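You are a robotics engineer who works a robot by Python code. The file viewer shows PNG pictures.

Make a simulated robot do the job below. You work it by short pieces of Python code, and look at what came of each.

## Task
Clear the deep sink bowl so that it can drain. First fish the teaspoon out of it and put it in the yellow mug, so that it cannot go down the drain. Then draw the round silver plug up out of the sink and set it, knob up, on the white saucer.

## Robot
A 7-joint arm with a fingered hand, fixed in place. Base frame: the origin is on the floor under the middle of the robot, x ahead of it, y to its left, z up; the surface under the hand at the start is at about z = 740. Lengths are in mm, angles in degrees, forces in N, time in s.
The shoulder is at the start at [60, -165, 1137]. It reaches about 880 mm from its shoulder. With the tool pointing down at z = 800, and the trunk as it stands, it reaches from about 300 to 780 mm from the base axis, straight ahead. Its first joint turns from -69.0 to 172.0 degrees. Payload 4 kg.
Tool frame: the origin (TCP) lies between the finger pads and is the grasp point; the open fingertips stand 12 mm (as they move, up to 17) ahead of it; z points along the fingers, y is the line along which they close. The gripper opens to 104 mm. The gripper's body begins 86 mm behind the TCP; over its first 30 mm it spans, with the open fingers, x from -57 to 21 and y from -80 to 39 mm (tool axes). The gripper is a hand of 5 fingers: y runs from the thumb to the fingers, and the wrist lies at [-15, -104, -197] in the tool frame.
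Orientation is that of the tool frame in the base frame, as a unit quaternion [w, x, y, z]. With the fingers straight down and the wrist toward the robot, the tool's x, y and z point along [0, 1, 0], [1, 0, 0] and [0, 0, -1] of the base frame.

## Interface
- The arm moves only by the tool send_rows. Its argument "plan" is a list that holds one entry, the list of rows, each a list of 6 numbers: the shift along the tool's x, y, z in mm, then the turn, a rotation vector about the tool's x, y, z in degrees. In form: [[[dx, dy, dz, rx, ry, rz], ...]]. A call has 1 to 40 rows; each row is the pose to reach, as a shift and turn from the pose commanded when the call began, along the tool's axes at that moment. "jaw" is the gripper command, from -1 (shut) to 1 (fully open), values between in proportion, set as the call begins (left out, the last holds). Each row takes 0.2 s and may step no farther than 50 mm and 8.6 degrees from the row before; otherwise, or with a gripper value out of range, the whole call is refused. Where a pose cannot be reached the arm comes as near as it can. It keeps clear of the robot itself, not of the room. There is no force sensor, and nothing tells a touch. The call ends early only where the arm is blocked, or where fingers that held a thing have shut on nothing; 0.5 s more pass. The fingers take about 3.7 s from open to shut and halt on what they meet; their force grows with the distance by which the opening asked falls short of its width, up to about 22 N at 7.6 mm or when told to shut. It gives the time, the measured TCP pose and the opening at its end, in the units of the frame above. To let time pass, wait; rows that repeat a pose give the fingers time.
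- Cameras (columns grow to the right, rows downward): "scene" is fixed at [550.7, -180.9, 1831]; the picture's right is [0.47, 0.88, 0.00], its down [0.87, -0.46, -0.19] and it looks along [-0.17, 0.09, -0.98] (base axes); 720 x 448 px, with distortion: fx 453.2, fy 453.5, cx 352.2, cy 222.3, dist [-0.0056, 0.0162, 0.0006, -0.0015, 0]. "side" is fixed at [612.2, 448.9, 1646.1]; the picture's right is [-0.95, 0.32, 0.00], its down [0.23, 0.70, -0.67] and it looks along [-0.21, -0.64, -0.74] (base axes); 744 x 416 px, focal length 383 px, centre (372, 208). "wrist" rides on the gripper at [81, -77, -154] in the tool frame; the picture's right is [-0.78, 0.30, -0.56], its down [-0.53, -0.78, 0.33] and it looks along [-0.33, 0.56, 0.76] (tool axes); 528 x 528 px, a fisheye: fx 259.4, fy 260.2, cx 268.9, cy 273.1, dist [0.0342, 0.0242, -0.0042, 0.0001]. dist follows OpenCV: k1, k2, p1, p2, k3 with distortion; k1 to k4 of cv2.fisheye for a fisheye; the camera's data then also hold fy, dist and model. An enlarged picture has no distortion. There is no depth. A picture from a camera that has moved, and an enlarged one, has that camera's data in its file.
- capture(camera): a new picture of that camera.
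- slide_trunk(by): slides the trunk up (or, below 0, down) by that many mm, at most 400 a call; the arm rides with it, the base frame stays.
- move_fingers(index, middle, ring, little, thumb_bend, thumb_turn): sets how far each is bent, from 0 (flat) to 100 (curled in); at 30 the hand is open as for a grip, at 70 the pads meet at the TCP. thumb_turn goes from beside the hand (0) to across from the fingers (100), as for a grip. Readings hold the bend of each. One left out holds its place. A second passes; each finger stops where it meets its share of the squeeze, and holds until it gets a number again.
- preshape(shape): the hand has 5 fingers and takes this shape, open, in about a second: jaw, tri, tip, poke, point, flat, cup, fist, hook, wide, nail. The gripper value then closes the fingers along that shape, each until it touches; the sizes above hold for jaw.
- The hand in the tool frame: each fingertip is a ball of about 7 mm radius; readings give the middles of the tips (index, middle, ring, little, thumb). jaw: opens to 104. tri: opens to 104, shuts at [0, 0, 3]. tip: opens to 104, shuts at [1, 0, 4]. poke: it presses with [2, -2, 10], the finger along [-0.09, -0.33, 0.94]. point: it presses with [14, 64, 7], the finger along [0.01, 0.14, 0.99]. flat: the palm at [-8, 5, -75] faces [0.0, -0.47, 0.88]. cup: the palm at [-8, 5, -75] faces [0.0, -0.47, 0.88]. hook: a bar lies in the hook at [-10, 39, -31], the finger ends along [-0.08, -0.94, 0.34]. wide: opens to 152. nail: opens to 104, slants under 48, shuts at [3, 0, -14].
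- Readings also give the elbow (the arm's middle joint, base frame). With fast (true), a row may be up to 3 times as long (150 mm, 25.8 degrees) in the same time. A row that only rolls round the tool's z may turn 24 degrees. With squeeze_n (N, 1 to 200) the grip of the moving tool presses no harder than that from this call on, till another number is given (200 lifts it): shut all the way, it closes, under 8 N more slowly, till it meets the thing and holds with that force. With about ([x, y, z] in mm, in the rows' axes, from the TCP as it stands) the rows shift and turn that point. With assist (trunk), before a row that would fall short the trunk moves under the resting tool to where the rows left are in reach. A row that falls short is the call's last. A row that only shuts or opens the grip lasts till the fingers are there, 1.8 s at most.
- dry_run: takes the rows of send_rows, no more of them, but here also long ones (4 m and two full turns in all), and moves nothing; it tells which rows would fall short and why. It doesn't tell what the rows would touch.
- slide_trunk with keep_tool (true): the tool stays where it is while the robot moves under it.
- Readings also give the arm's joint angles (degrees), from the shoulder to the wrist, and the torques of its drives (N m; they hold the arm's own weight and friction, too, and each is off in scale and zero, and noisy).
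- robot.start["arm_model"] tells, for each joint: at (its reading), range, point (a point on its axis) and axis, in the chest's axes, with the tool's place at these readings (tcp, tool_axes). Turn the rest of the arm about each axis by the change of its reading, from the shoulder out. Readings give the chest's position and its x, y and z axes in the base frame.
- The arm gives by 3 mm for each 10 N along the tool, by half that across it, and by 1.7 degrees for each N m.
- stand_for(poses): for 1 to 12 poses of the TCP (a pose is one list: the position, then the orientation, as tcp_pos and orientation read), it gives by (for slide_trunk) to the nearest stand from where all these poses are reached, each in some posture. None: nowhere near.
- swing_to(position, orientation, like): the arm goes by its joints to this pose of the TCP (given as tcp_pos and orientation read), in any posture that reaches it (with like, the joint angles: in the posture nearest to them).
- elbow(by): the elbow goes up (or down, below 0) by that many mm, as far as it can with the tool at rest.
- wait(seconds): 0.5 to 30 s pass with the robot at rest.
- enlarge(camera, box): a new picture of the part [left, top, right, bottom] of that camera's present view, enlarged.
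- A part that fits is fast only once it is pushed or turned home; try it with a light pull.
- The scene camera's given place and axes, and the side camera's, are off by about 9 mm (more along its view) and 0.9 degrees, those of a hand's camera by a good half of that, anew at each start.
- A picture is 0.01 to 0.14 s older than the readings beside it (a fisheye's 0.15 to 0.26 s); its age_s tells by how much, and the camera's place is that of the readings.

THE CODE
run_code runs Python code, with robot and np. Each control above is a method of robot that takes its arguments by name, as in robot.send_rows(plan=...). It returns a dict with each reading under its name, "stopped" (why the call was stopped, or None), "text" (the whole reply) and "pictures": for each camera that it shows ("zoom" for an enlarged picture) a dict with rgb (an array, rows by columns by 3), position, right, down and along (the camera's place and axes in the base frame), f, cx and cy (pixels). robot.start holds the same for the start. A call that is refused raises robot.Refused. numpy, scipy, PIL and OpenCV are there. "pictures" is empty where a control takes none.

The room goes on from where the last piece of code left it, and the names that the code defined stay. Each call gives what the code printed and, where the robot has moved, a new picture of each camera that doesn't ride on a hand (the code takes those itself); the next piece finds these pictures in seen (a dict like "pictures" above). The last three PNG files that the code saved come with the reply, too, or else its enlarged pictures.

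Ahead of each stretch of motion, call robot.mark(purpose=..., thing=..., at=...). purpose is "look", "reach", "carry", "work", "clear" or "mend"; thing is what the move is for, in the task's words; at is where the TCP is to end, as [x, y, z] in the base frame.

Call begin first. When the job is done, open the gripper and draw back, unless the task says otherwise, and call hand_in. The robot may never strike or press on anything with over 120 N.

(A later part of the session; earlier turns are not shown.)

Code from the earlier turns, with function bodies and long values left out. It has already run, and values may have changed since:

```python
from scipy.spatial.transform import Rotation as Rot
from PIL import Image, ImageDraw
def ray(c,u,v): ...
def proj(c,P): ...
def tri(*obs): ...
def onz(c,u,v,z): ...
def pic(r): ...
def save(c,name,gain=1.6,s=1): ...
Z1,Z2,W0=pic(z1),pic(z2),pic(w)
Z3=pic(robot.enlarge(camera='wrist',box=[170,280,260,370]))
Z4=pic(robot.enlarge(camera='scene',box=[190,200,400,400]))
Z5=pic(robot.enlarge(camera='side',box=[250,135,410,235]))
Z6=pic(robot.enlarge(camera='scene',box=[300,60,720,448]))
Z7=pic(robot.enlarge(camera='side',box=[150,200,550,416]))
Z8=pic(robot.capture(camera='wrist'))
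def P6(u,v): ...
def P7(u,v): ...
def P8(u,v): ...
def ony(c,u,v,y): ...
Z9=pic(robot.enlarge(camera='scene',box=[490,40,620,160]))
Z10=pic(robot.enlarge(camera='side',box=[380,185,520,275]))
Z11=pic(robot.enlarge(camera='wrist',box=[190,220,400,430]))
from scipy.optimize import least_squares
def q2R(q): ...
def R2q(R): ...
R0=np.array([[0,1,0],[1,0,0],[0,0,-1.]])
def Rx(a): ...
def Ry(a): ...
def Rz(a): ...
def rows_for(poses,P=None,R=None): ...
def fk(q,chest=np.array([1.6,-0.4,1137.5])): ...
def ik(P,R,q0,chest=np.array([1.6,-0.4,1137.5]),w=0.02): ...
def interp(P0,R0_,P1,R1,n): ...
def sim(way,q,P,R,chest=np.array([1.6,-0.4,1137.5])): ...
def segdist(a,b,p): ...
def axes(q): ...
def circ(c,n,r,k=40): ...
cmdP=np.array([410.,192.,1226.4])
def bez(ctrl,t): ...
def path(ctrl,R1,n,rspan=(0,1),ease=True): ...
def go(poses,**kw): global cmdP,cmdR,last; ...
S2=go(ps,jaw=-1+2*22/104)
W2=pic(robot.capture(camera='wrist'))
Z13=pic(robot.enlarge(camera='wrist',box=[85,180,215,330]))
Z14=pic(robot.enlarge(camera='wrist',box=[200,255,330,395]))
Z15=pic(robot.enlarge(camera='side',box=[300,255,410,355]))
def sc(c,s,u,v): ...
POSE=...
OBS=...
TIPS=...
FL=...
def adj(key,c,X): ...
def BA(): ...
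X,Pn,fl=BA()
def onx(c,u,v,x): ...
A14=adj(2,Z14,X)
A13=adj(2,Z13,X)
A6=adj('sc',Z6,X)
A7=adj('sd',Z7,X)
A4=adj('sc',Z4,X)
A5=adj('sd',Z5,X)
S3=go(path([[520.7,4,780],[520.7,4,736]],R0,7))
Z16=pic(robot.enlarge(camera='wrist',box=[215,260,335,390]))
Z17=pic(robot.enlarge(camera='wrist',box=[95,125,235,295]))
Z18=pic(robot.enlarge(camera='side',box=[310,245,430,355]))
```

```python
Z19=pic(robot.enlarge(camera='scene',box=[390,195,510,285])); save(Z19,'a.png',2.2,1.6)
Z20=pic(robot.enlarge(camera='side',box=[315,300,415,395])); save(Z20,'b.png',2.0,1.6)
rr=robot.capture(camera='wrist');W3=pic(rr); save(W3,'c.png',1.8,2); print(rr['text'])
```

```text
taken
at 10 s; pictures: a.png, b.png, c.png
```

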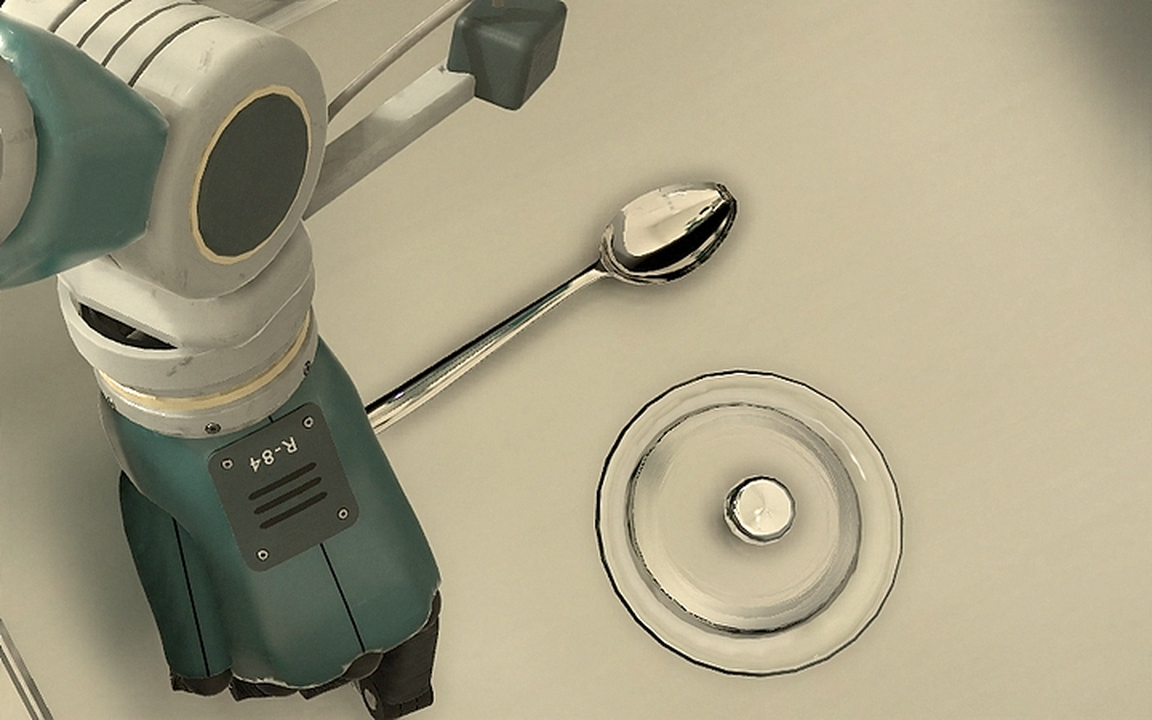

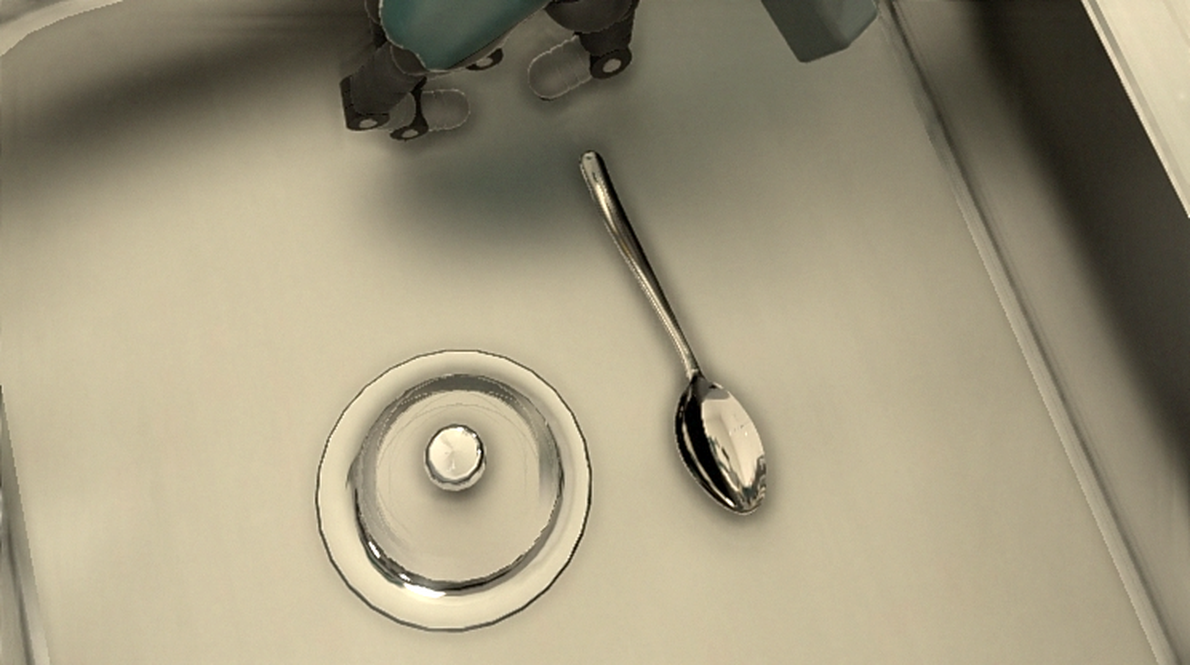

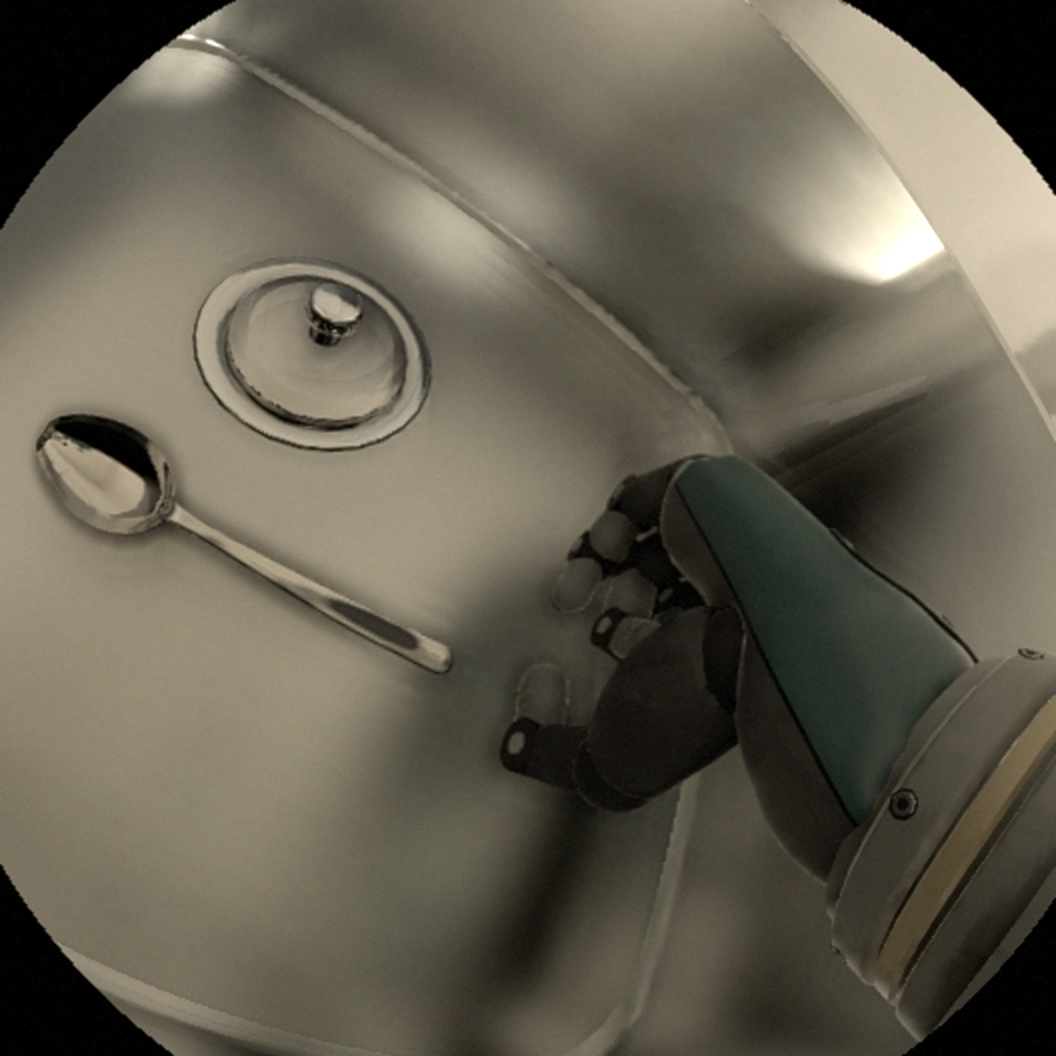

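```python
POSE[3]=(np.array(S3['tcp_pos']),q2R(S3['orientation']),np.array([519.6,4.5,736.9]))
OBS['knob'].append((3,*sc(Z17,2,608,262)))
OBS['end2']=[(3,*sc(Z16,2,147,565)),('sd',*sc(Z20,1.6,588,151))]
OBS['neck2']=[(3,*sc(Z17,2,100,830)),('sd',*sc(Z20,1.6,696,375)),('sc',*sc(Z19,1.6,603,268))]
OBS['tip2']=[(3,*sc(W3,2,43,431)),('sd',*sc(Z20,1.6,751,513)),('sc',*sc(Z19,1.6,732,191))]
FL+=[(3,*sc(Z17,2,u,v)) for u,v in [(136,303),(170,172),(291,101),(461,97),(650,166),(808,306),(888,498),(858,600),(772,668),(620,687),(443,645),(270,541),(153,382)]]
TIPS+=[(3,[4.0,18.2,-12.9],('sd',*sc(Z20,1.6,450,108))),(3,[3.7,-18.9,-13.9],('sd',*sc(Z20,1.6,550,77)))]
X,Pn,fl=BA()
d=Pn['tip2']-Pn['end2'];print('yaw',np.degrees(np.arctan2(-d[0],d[1])),np.linalg.norm(d))
```

```text
rms 0.6550342325724691 max 2.5337042055531356
sc [3.81, 0.88, -14.09, 0.21, 0.43, 0.44]
sd [-2.53, 3.8, 3.96, 0.22, -0.5, -0.38]
w [2.96, 2.62, 1.65, 0.17, -0.05, 0.34]
0 [-0.09, 0.1, -0.25, 0.01, 0.04, -0.04]
2 [0.74, -0.3, 0.69, 0.0, -0.02, -0.02]
3 [-0.54, 0.13, -0.24, -0.02, -0.0, 0.04]
knob [571.1 130.5 763.7] [1.1 0.9 1.4]
end [520.  -38.7 740.4] [1.  1.1 1.7]
neck [520.6  54.4 750. ] [1.  0.9 1.7]
tip [522.1 100.4 746.7] [1.1 0.9 1.8]
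mug [ 397.7 -219.1 1001.2] [1.6 1.8 2. ]
saucer [ 588.6 -260.4  913.3] [1.7 1.9 2.3]
red [760.   71.9 962.1] [1.5 1.5 1.6]
lever [ 775.9   65.2 1066.7] [1.7 1.8 2.5]
end2 [495.1  35.2 741.6] [1.  1.2 2.2]
neck2 [486.9 128.1 752.6] [1.  0.9 1.7]
tip2 [484.6 174.8 748.7] [1.2 0.9 1.8]
flange [573.  131.5 739.6  45.5] [1.1 0.9 1.3 0.2]
yaw 4.291956811452428 140.16983663544795
at 10 s; pictures: none, as the robot has not moved
```

```python
P3=POSE[3][2]+X[3][:3]
A16=adj(3,Z16,X);A18=adj('sd',Z18,X);A19=adj('sc',Z19,X);A20=adj('sd',Z20,X);AW3=adj(3,W3,X)
for n,a,b in (('index DIP',(626,95),(411,133)),('thumb IP',(393,874),(613,66))):
    p,e=tri(sc(A16,2,*a),sc(A20,1.6,*b)); print(n,R0.T@(p-P3),e)
p,e=tri(sc(AW3,2,620,491),sc(A20,1.6,368,122)); print('index PIP',R0.T@(p-P3),e)
ax=axes(S3['joint angles']);wc=P3+R0@[-15,-104,-197];print(wc,ax[4:]*100)
Z21=pic(robot.enlarge(camera='scene',box=[345,170,465,260]));Z22=pic(robot.enlarge(camera='side',box=[335,205,455,310]))
for z,k,f in((Z21,'sc','a.png'),(Z22,'sd','b.png')):
    save(z,f,2,1.6);im=Image.open(f);d=ImageDraw.Draw(im);c=adj(k,z,X)
    for h,col in ((-32,'red'),(0,'yellow'),(32,'cyan')):
        d.line([tuple(x) for x in proj(c,circ(wc+h*ax[5],ax[5],34))*1.6],fill=col)
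    d.line([tuple(x) for x in proj(c,[[356,-50,906],[356,200,906]])*1.6],fill='magenta')
    im.save(f)
Z23=pic(robot.enlarge(camera='wrist',box=[75,235,235,345])); save(Z23,'c.png',1.8,2)
```

```text
index DIP [  8.7  34.9 -16.5] [0.3, 0.3]
thumb IP [  9.5 -40.8 -20.7] [0.5, 0.5]
index PIP [ 10.3  49.3 -37.4] [0.1, 0.1]
[415.1 -10.4 933.7] [[ 11.7  70.5 -69.9]
 [-72.4 -42.1 -54.6]
 [ 60.2  -0.1 -79.8]]
at 10 s; pictures: a.png, b.png, c.png
```

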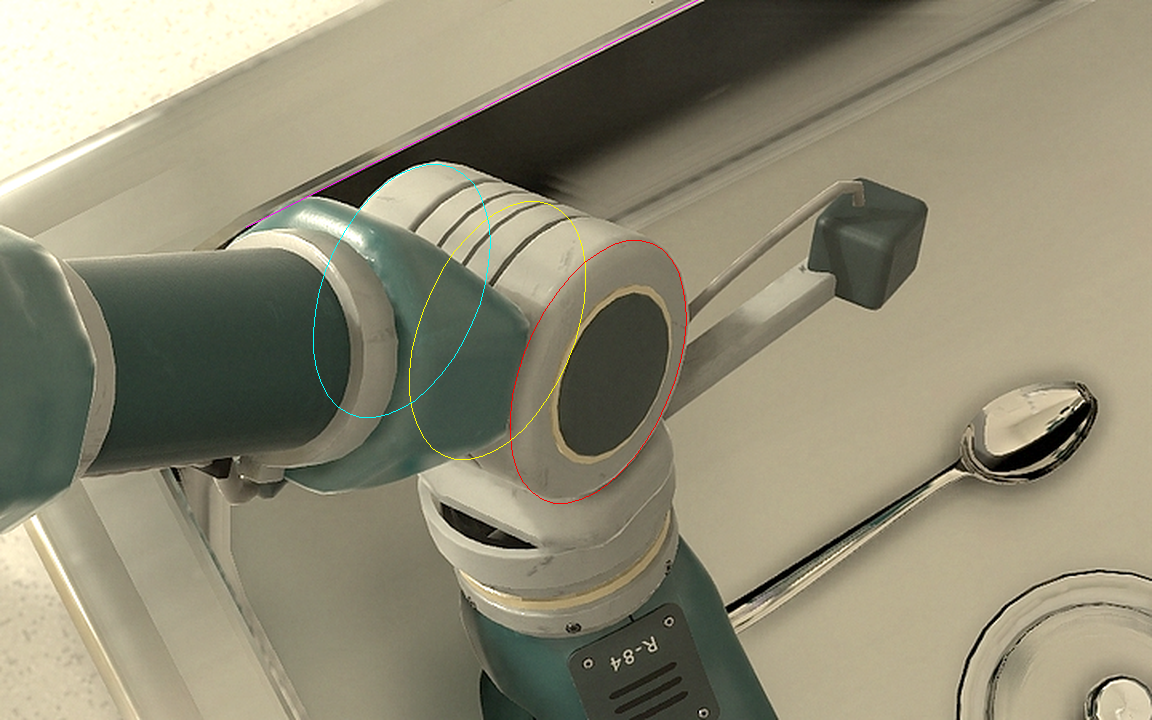

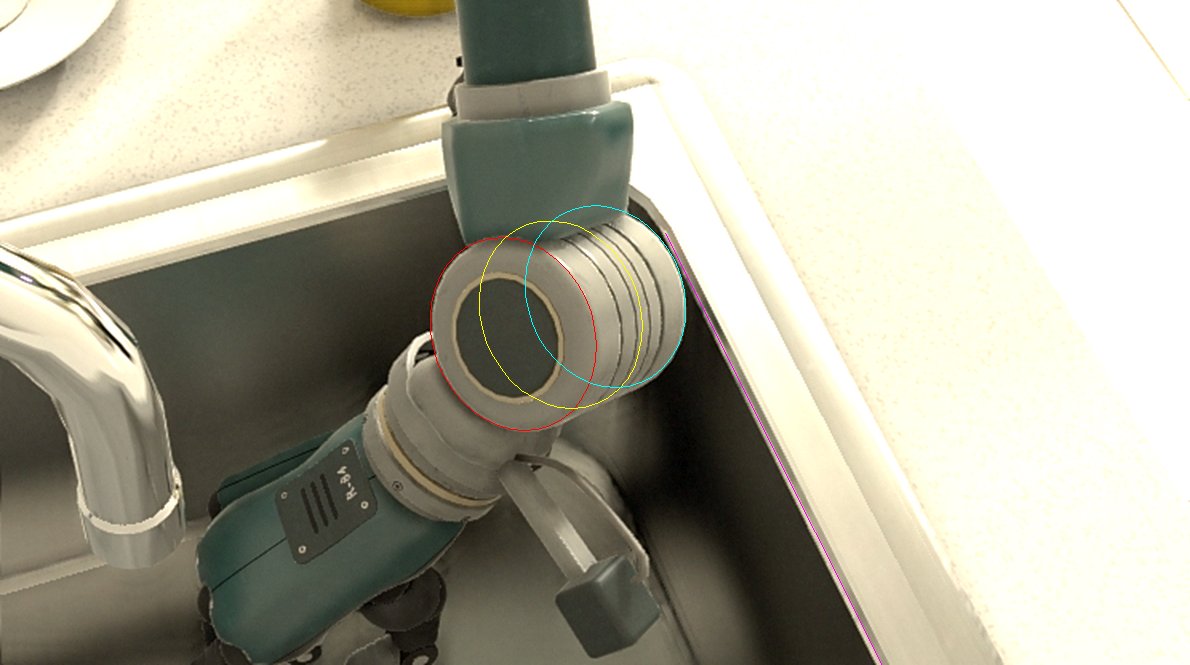

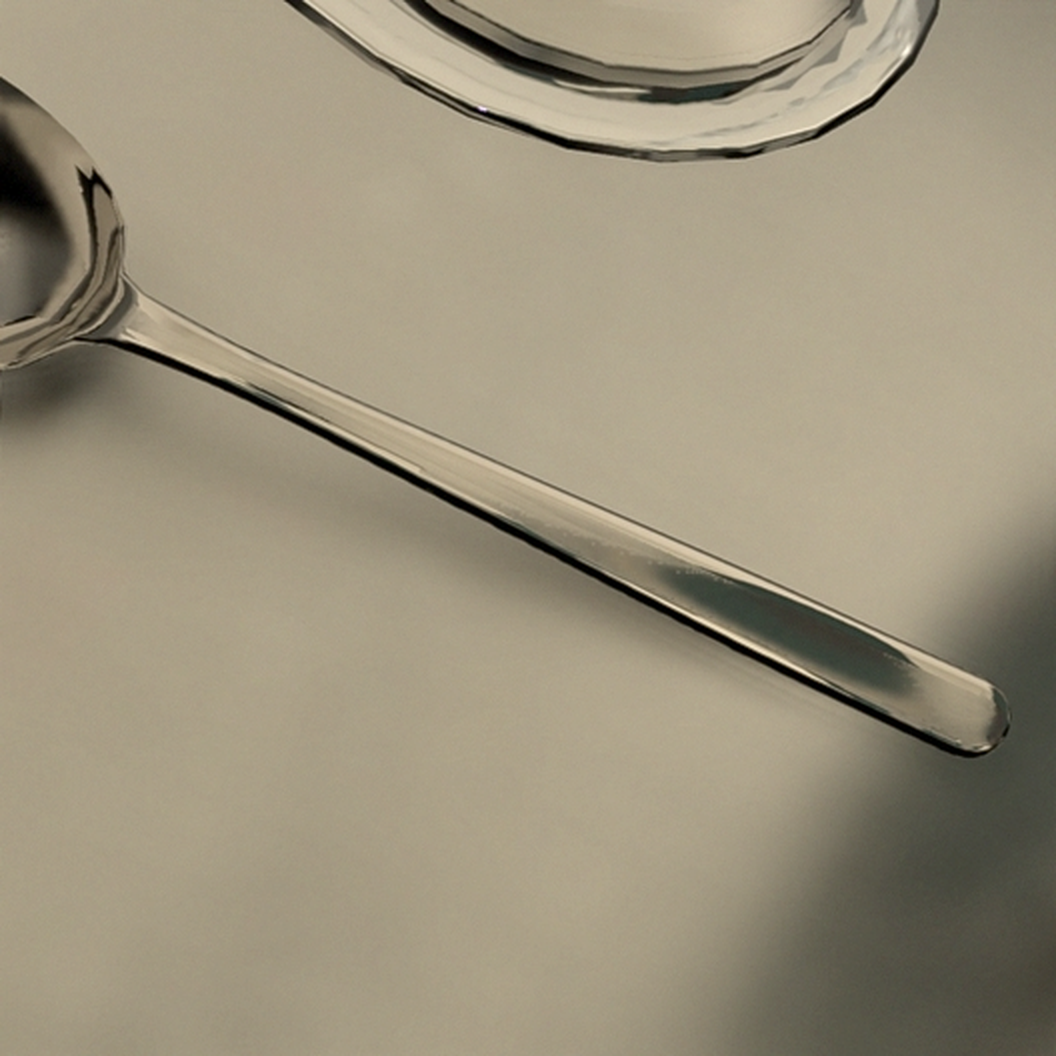

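```python
A23=adj(3,Z23,X)
# vertical plane of the spoon from scene+side pictures
for z in (750,752.6):print('neck sc',onz(*sc(A19,1.6,603,268),z),'sd',onz(*sc(A20,1.6,696,375),z))
print('bowl sides sc',onz(*sc(A19,1.6,645,191),749),onz(*sc(A19,1.6,693,270),749))
e2=Pn['end2'];t2=Pn['tip2'];n2=Pn['neck2']
def onplane(c,u,v,p,n):
    o,d=ray(c,u,v);return o+d*((p-o)@n)/(d@n)
for ref in (t2,n2):
    d=ref-e2;d[2]=0;d/=np.linalg.norm(d);n=np.array([d[1],-d[0],0])
    for a,b in [((135,287),(112,344)),((250,352),(226,389)),((400,420),(375,462)),((550,484),(522,537)),((700,551),(670,613)),((850,618),(818,688)),((985,680),(950,751))]:
        m=(np.array(a)+b)/2;p=onplane(*sc(A23,2,*m),e2,n)
        print(round((p-e2)@d,1),p,'w',round(np.linalg.norm(onz(*sc(A23,2,*a),p[2])-onz(*sc(A23,2,*b),p[2])),1))
ch=np.array(S3['chest position'])
def clear(q,P,R):
    ax=axes(q);wc=P+R@[-15,-104,-197]
    pts=np.vstack([circ(wc+h*ax[5],ax[5],34) for h in np.linspace(-32,32,9)]+[circ(wc+h*ax[6],ax[6],36) for h in np.linspace(35,95,7)]+[circ(wc-h*ax[4],ax[4],40) for h in np.linspace(35,150,7)])
    dx=pts[:,0]-356;dz=pts[:,2]-908
    dd=np.where((dx<0)&(dz<0),np.maximum(dx,dz),np.hypot(np.maximum(dx,0),np.maximum(dz,0)))
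    return dd.min()
print('now',clear(S3['joint angles'],P3,R0))
for yaw in (4.5,10):
  for t in (0,3,4,5,6,7):
    R=Rz(yaw)@Ry(t)@R0;P=np.array([491,85,748.])-R@[3.8,0,-13.4]
    q,e=ik(P,R,np.array(S3['joint angles']),ch);print(yaw,t,q,round(clear(q,P,R),1))
```

```text
neck sc [486.7 128.4 750. ] sd [486.6 127.1 750. ]
neck sc [486.8 127.6 752.6] sd [486.9 128.1 752.6]
bowl sides sc [472.  151.7 749. ] [499.6 152.3 749. ]
93.5 [488.1 128.4 749.1] w 5.7
84.2 [488.8 119.1 748.3] w 4.0
71.0 [489.7 106.  747.5] w 4.6
56.7 [490.8  91.7 746.8] w 5.9
40.8 [492.   75.9 745.4] w 7.3
23.2 [493.3  58.3 744.1] w 8.6
5.9 [494.6  41.1 743.1] w 9.2
92.5 [486.9 127.3 752.8] w 5.5
83.5 [487.7 118.4 751.6] w 3.9
70.7 [488.9 105.6 750.3] w 4.5
56.7 [490.1  91.7 749. ] w 5.9
41.0 [491.5  76.  747.1] w 7.2
23.5 [493.   58.5 745. ] w 8.5
6.0 [494.5  41.2 743.4] w 9.2
now 20.50615573814973
4.5 0 [  62.1    4.1 -126.1   73.  -159.8   53.9  -67. ] -2.1
4.5 3 [  63.     3.9 -125.9   72.2 -154.9   51.9  -70.3] 8.9
4.5 4 [  63.2    3.9 -125.8   71.9 -153.2   51.3  -71.5] 12.7
4.5 5 [  63.4    3.8 -125.6   71.5 -151.5   50.7  -72.8] 16.7
4.5 6 [  63.6    3.7 -125.5   71.1 -149.8   50.1  -74.1] 20.7
4.5 7 [  63.8    3.7 -125.3   70.7 -148.1   49.6  -75.5] 24.8
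10 0 [  63.2    4.9 -127.6   73.7 -161.3   49.8  -69.3] 0.2
10 3 [  64.1    4.5 -127.5   72.7 -156.    47.9  -72.8] 10.4
10 4 [  64.4    4.3 -127.5   72.4 -154.1   47.3  -74.1] 14.3
10 5 [  64.6    4.2 -127.4   72.  -152.2   46.8  -75.4] 18.3
10 6 [  64.9    4.  -127.4   71.6 -150.3   46.2  -76.8] 22.3
10 7 [  65.1    3.9 -127.3   71.1 -148.4   45.7  -78.3] 26.4
at 10 s; pictures: none, as the robot has not moved
```

```python
Rg=Rz(4.8)@Ry(4)@R0
tipmid=np.array([3.85,-0.2,-13.4]);off=np.array([-1.2,0.4,0.8])
Pg=np.array([490.7,87,751.])-Rg@tipmid-off
robot.mark(purpose='reach',thing='teaspoon',at=[float(x) for x in Pg.round()])
ps=path([cmdP+[-3,5,25],Pg+[0,-8,28],Pg],Rg,8,rspan=(0.05,0.7))
print(robot.dry_run(plan=[rows_for(ps)])['text'])
S4=go(ps)
Z24=pic(robot.enlarge(camera='wrist',box=[215,260,335,390])); save(Z24,'a.png',2.6,2)
Z25=pic(robot.enlarge(camera='side',box=[315,300,415,395])); save(Z25,'b.png',2.2,1.6)
Z26=pic(robot.enlarge(camera='scene',box=[375,150,505,280])); save(Z26,'c.png',2,1.6)
```

```text
every row is in reach
fingertips at the last pose, as now bent (base frame): [[508.0, 87.0, 750.0], [490.0, 74.0, 785.0], [489.0, 58.0, 793.0], [489.0, 46.0, 800.0], [472.0, 84.0, 754.0]]
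time: 11.9
tcp_pos: [489.8, 83.1, 738.3]
orientation: [-0.026, 0.676, 0.736, -0.025]
grip_width: 21.7
shape: nail
bend: [72.0, 93.0, 95.0, 96.0, 50.0, 100.0]
fingertips: [[4.0, 18.2, -12.9], [-9.1, -4.3, -47.4], [-24.8, -6.2, -54.9], [-36.9, -7.9, -61.8], [3.7, -18.9, -13.9]]
joint angles: [62.3, 5.7, -122.7, 73.7, -155.0, 52.9, -73.7]
joint torques: [15.35, -2.42, 5.54, 2.97, -0.76, 0.05, -0.15]
elbow: [357.9, -182.5, 1145.4]
joints allow a turn about the tool's z of: [80.0, -70.0]
trunk travel left (down, up): [-812.0, 98.0]
chest position: [3.6, -1.0, 1316.6]
chest axes: [[1.0, 0.0, -0.0027], [0.0, 1.0, 0.001], [0.0027, -0.001, 1.0]]
STOP None cmd [491.5  82.7 736.8]
at 12 s; pictures: scene, side, a.png, b.png, c.png
```

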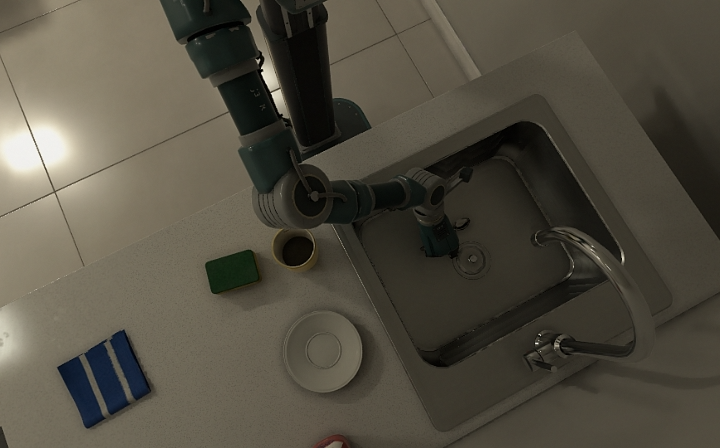

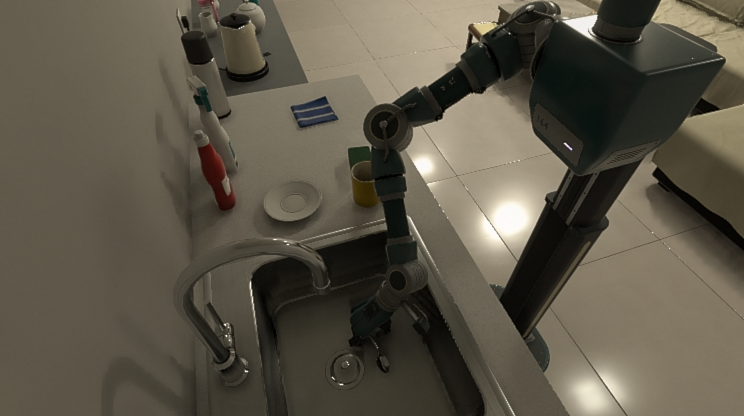

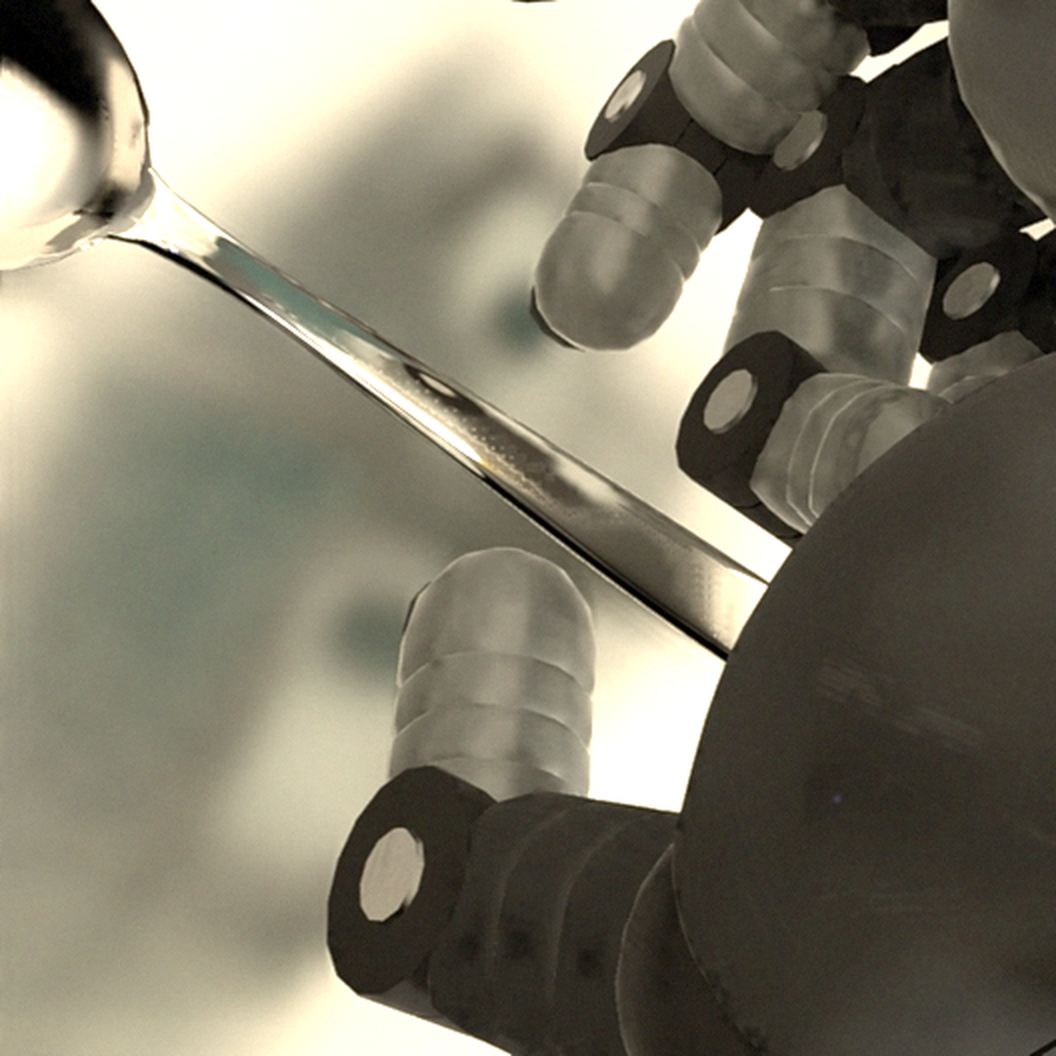

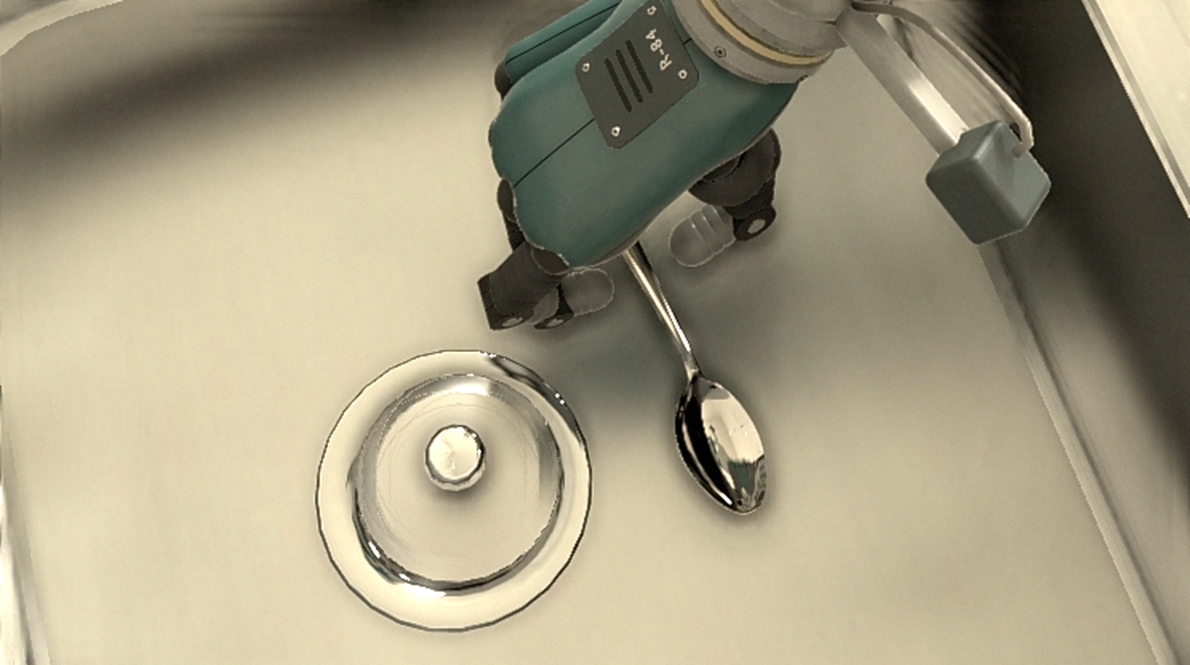

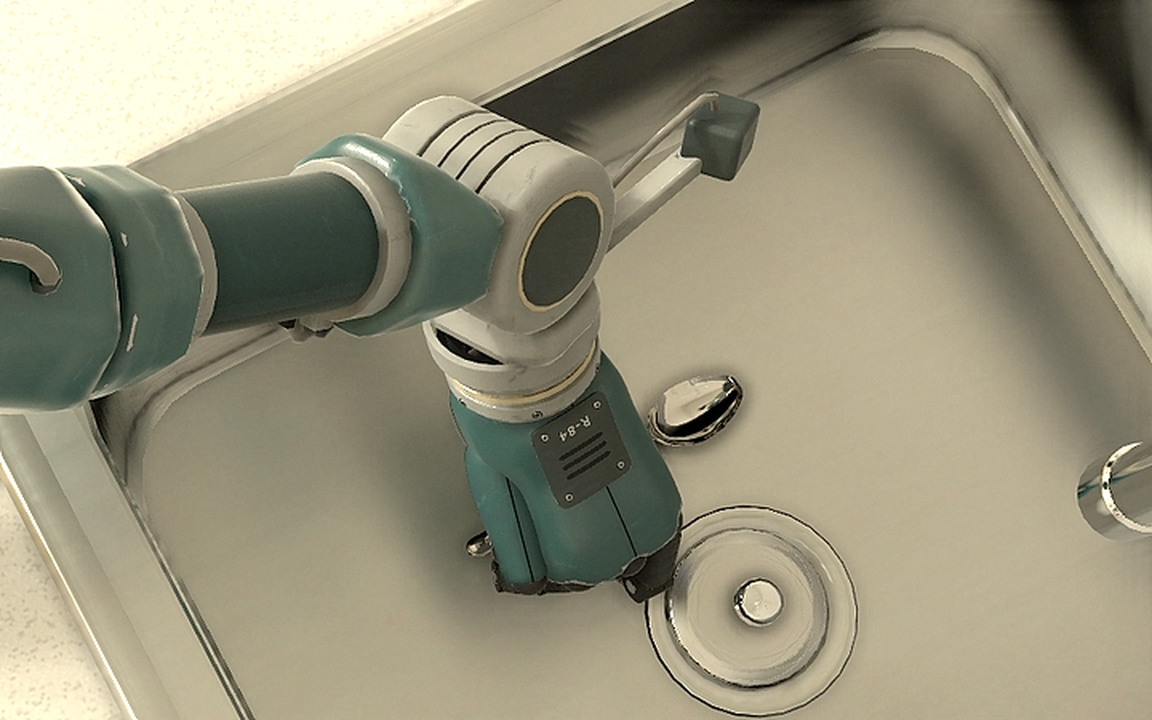

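```python
go([(cmdP+[0.3,0,-3.2],Rg)])
S5=go([(cmdP,Rg)],jaw=-1,squeeze_n=5)
Z27=pic(robot.enlarge(camera='wrist',box=[215,260,335,390])); save(Z27,'a.png',2.6,2)
Z28=pic(robot.enlarge(camera='side',box=[315,300,415,395])); save(Z28,'b.png',2.2,1.6)
```

```text
time: 12.5
tcp_pos: [491.1, 81.0, 734.9]
orientation: [-0.024, 0.675, 0.737, -0.024]
grip_width: 21.7
shape: nail
bend: [72.0, 93.0, 95.0, 96.0, 50.0, 100.0]
fingertips: [[4.0, 18.2, -12.9], [-9.1, -4.3, -47.4], [-24.8, -6.2, -54.9], [-36.9, -7.9, -61.8], [3.7, -18.9, -13.9]]
joint angles: [62.0, 5.6, -122.8, 73.1, -155.2, 52.4, -73.7]
joint torques: [15.35, -2.88, 5.03, 2.76, -0.71, -0.03, -0.13]
elbow: [353.8, -180.7, 1146.9]
joints allow a turn about the tool's z of: [80.0, -70.0]
trunk travel left (down, up): [-812.0, 98.0]
chest position: [3.7, -1.0, 1316.6]
chest axes: [[1.0, 0.0, -0.0027], [0.0, 1.0, 0.0009], [0.0027, -0.0009, 1.0]]
STOP None cmd [491.8  82.7 733.6]
time: 14.2
tcp_pos: [490.8, 81.1, 735.2]
orientation: [-0.024, 0.675, 0.737, -0.024]
grip_width: 1.7
shape: nail
bend: [76.0, 96.0, 98.0, 99.0, 50.0, 100.0]
fingertips: [[3.9, 4.9, -14.5], [-8.8, -3.9, -51.8], [-24.7, -7.3, -59.2], [-36.1, -7.5, -65.1], [2.8, -12.7, -15.3]]
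joint angles: [62.0, 5.6, -122.8, 73.1, -155.2, 52.5, -73.7]
joint torques: [16.03, -2.01, 5.15, 2.96, -0.61, 0.01, -0.19]
elbow: [353.8, -180.7, 1146.9]
joints allow a turn about the tool's z of: [80.0, -70.0]
trunk travel left (down, up): [-812.0, 98.0]
chest position: [3.4, -1.0, 1316.6]
chest axes: [[1.0, 0.0, -0.0025], [0.0, 1.0, 0.001], [0.0025, -0.001, 1.0]]
STOP None cmd [491.8  82.7 733.6]
at 14 s; pictures: scene, side, a.png, b.png
```

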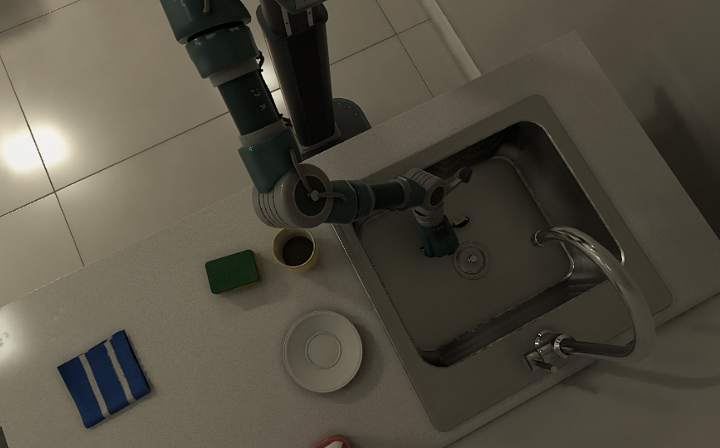

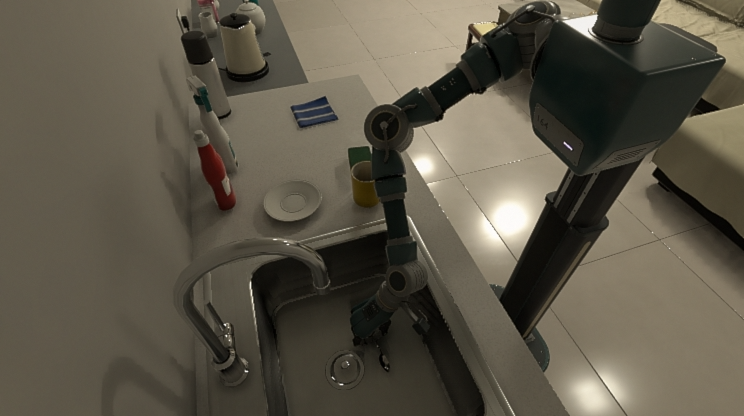

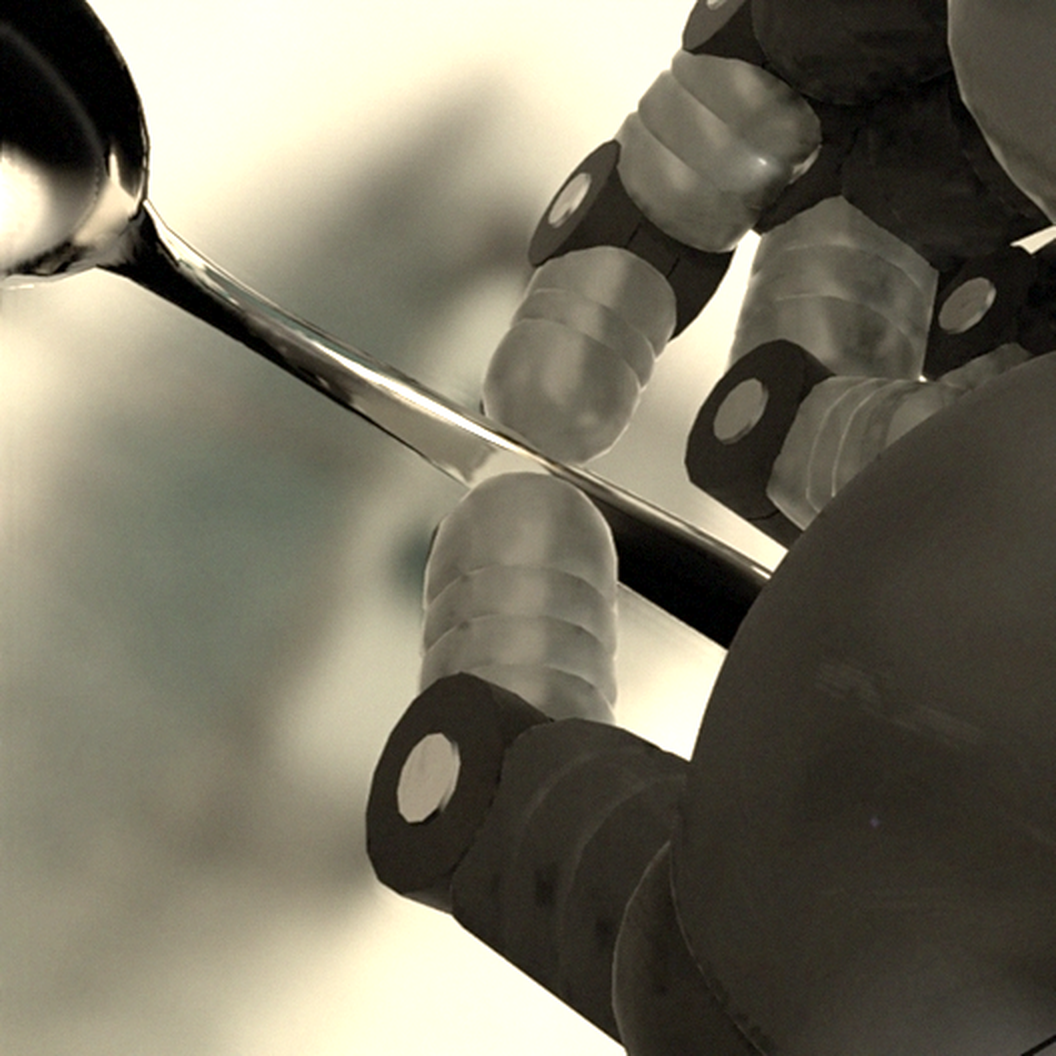

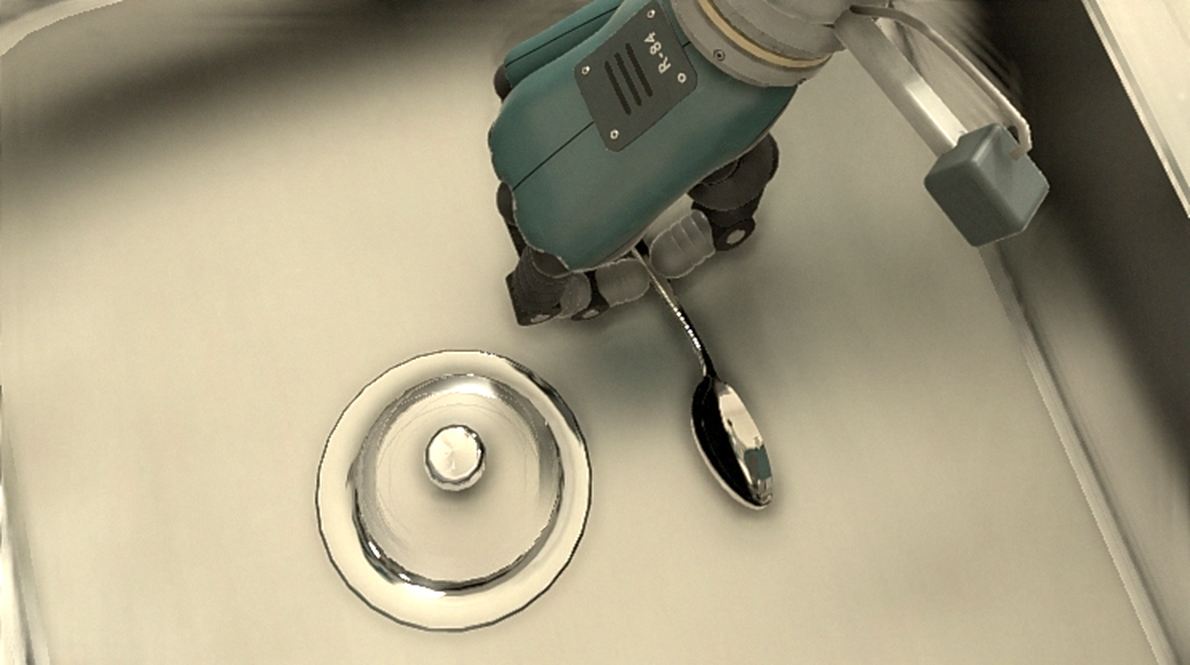

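```python
robot.mark(purpose='carry',thing='teaspoon',at=[398,-215,1020])
S6=go([(cmdP+[0,0,z],Rg) for z in (6,14,22,30,38,46,54)])
Z29=pic(robot.enlarge(camera='wrist',box=[140,225,335,420])); save(Z29,'a.png',2.2,2)
Z30=pic(robot.enlarge(camera='side',box=[315,285,415,385])); save(Z30,'b.png',2.2,1.6)
```

```text
time: 16.1
tcp_pos: [489.9, 82.4, 788.9]
orientation: [-0.024, 0.675, 0.737, -0.024]
grip_width: 0.0
shape: nail
bend: [76.0, 100.0, 100.0, 100.0, 50.0, 100.0]
fingertips: [[4.1, 3.9, -13.9], [-9.1, -2.0, -57.3], [-25.9, -5.0, -63.8], [-36.4, -6.0, -68.5], [0.9, -9.3, -15.1]]
joint angles: [68.1, 8.6, -121.1, 83.6, -151.8, 58.1, -74.5]
joint torques: [16.64, -1.7, 6.11, 3.13, -0.69, -0.03, -0.21]
elbow: [368.3, -198.8, 1179.9]
joints allow a turn about the tool's z of: [100.0, -70.0]
trunk travel left (down, up): [-812.0, 98.0]
chest position: [3.7, -1.1, 1316.6]
chest axes: [[1.0, 0.0, -0.0028], [0.0, 1.0, 0.0011], [0.0028, -0.0011, 1.0]]
STOP None cmd [491.8  82.7 787.6]
at 16 s; pictures: scene, side, a.png, b.png
```

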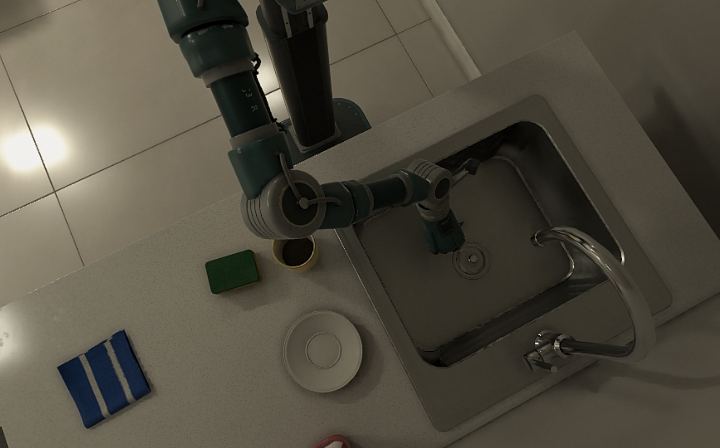

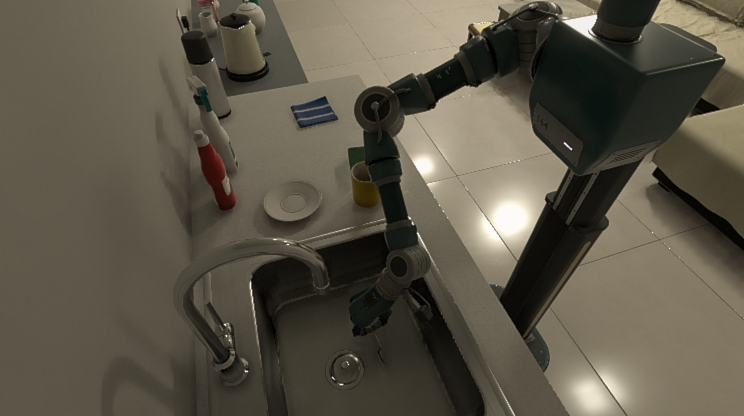

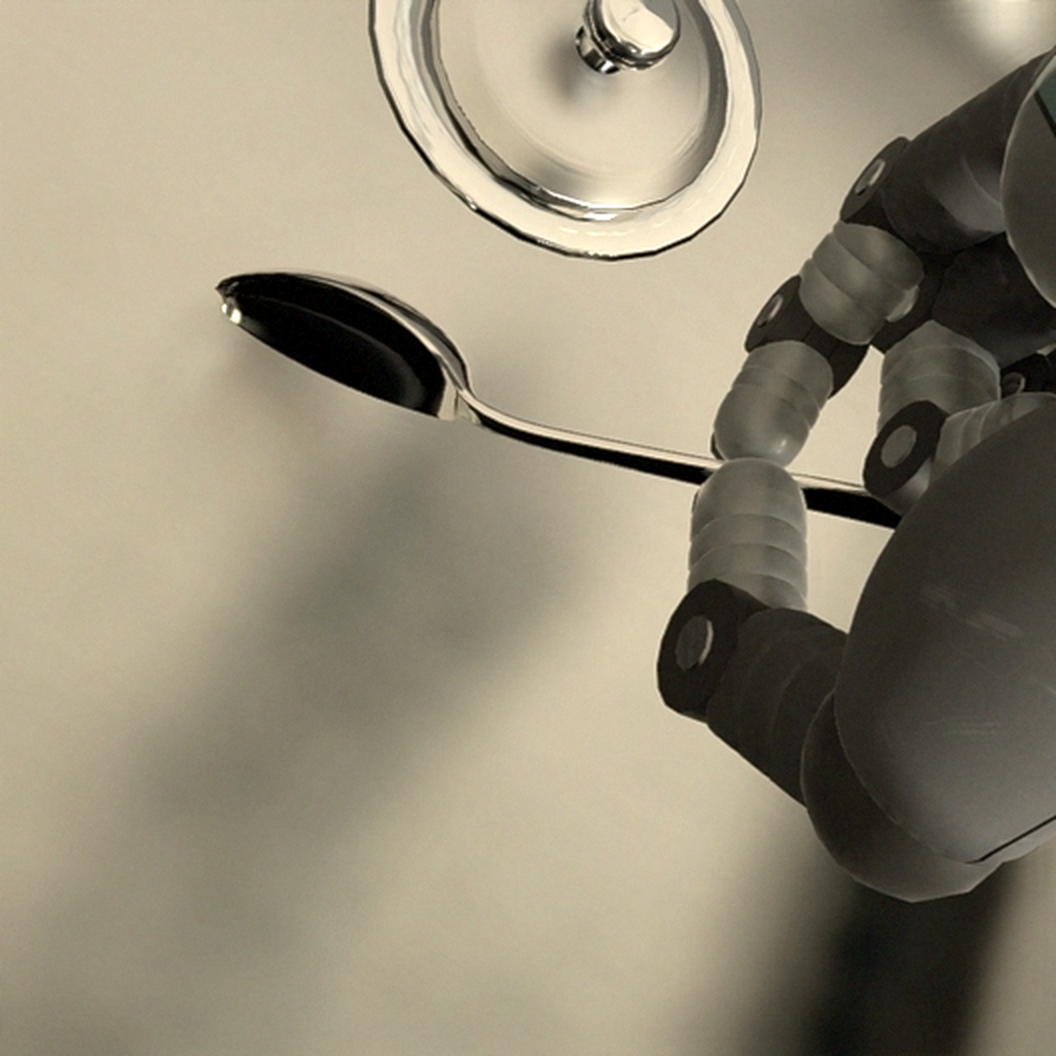

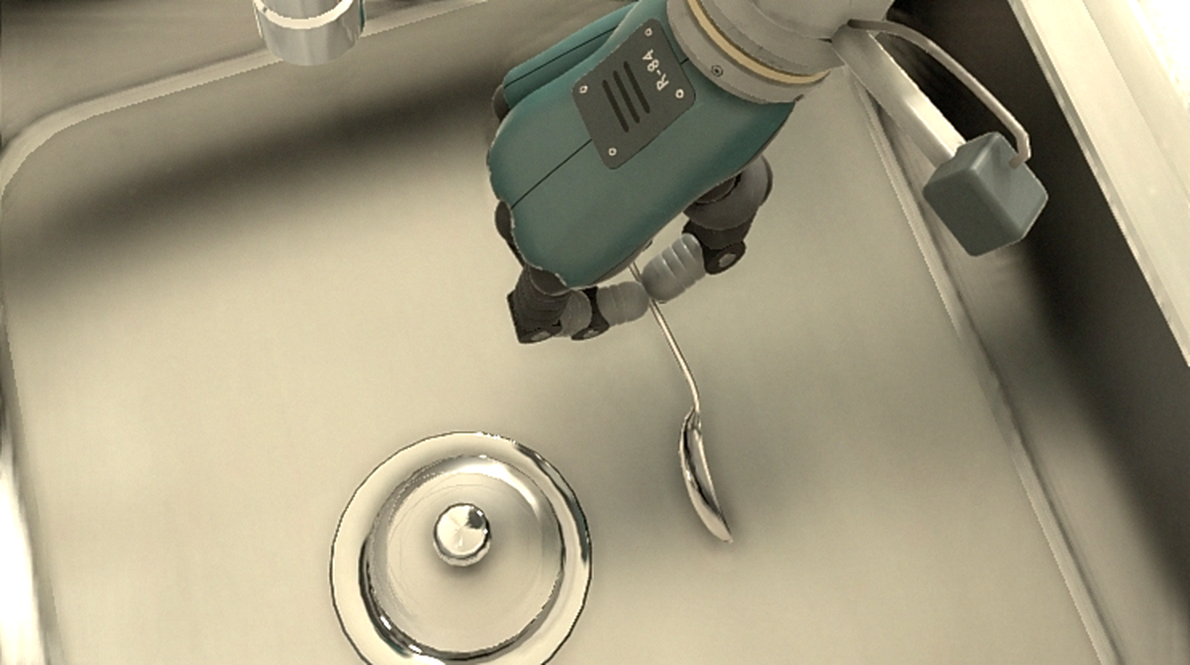

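```python
def reg(k,S):
    POSE[k]=(np.array(S['tcp_pos']),q2R(S['orientation']),(np.array(S['tcp_pos'])+cmdP+off)/2);X[k]=np.zeros(6)
    return POSE[k][2],POSE[k][1]
P,R=reg(6,S6)
a=adj(6,Z29,X);b=adj('sd',Z30,X)
for n,u,v in (('tip',(217,291),(731,542)),('neck',(468,403),(696,412)),('h',(705,470),(655,306))):
    p,e=tri(sc(a,2,*u),sc(b,1.6,*v));print(n,p,e,R.T@(p-P))
Z31=pic(robot.enlarge(camera='wrist',box=[235,280,325,370])); save(Z31,'a.png',2.8,2)
Z32=pic(robot.enlarge(camera='scene',box=[410,195,500,270])); save(Z32,'b.png',2.2,1.6)
print(Z31['age_s'])
```

```text
tip [483.  159.9 749.1] [0.6, 0.6] [77.4  2.2 39.7]
neck [482.7 121.  772. ] [0.1, 0.1] [38.7 -3.  17. ]
h [486.9  89.7 794.7] [0.2, 0.2] [ 7.2 -3.1 -5.8]
0.208
at 16 s; pictures: a.png, b.png
```

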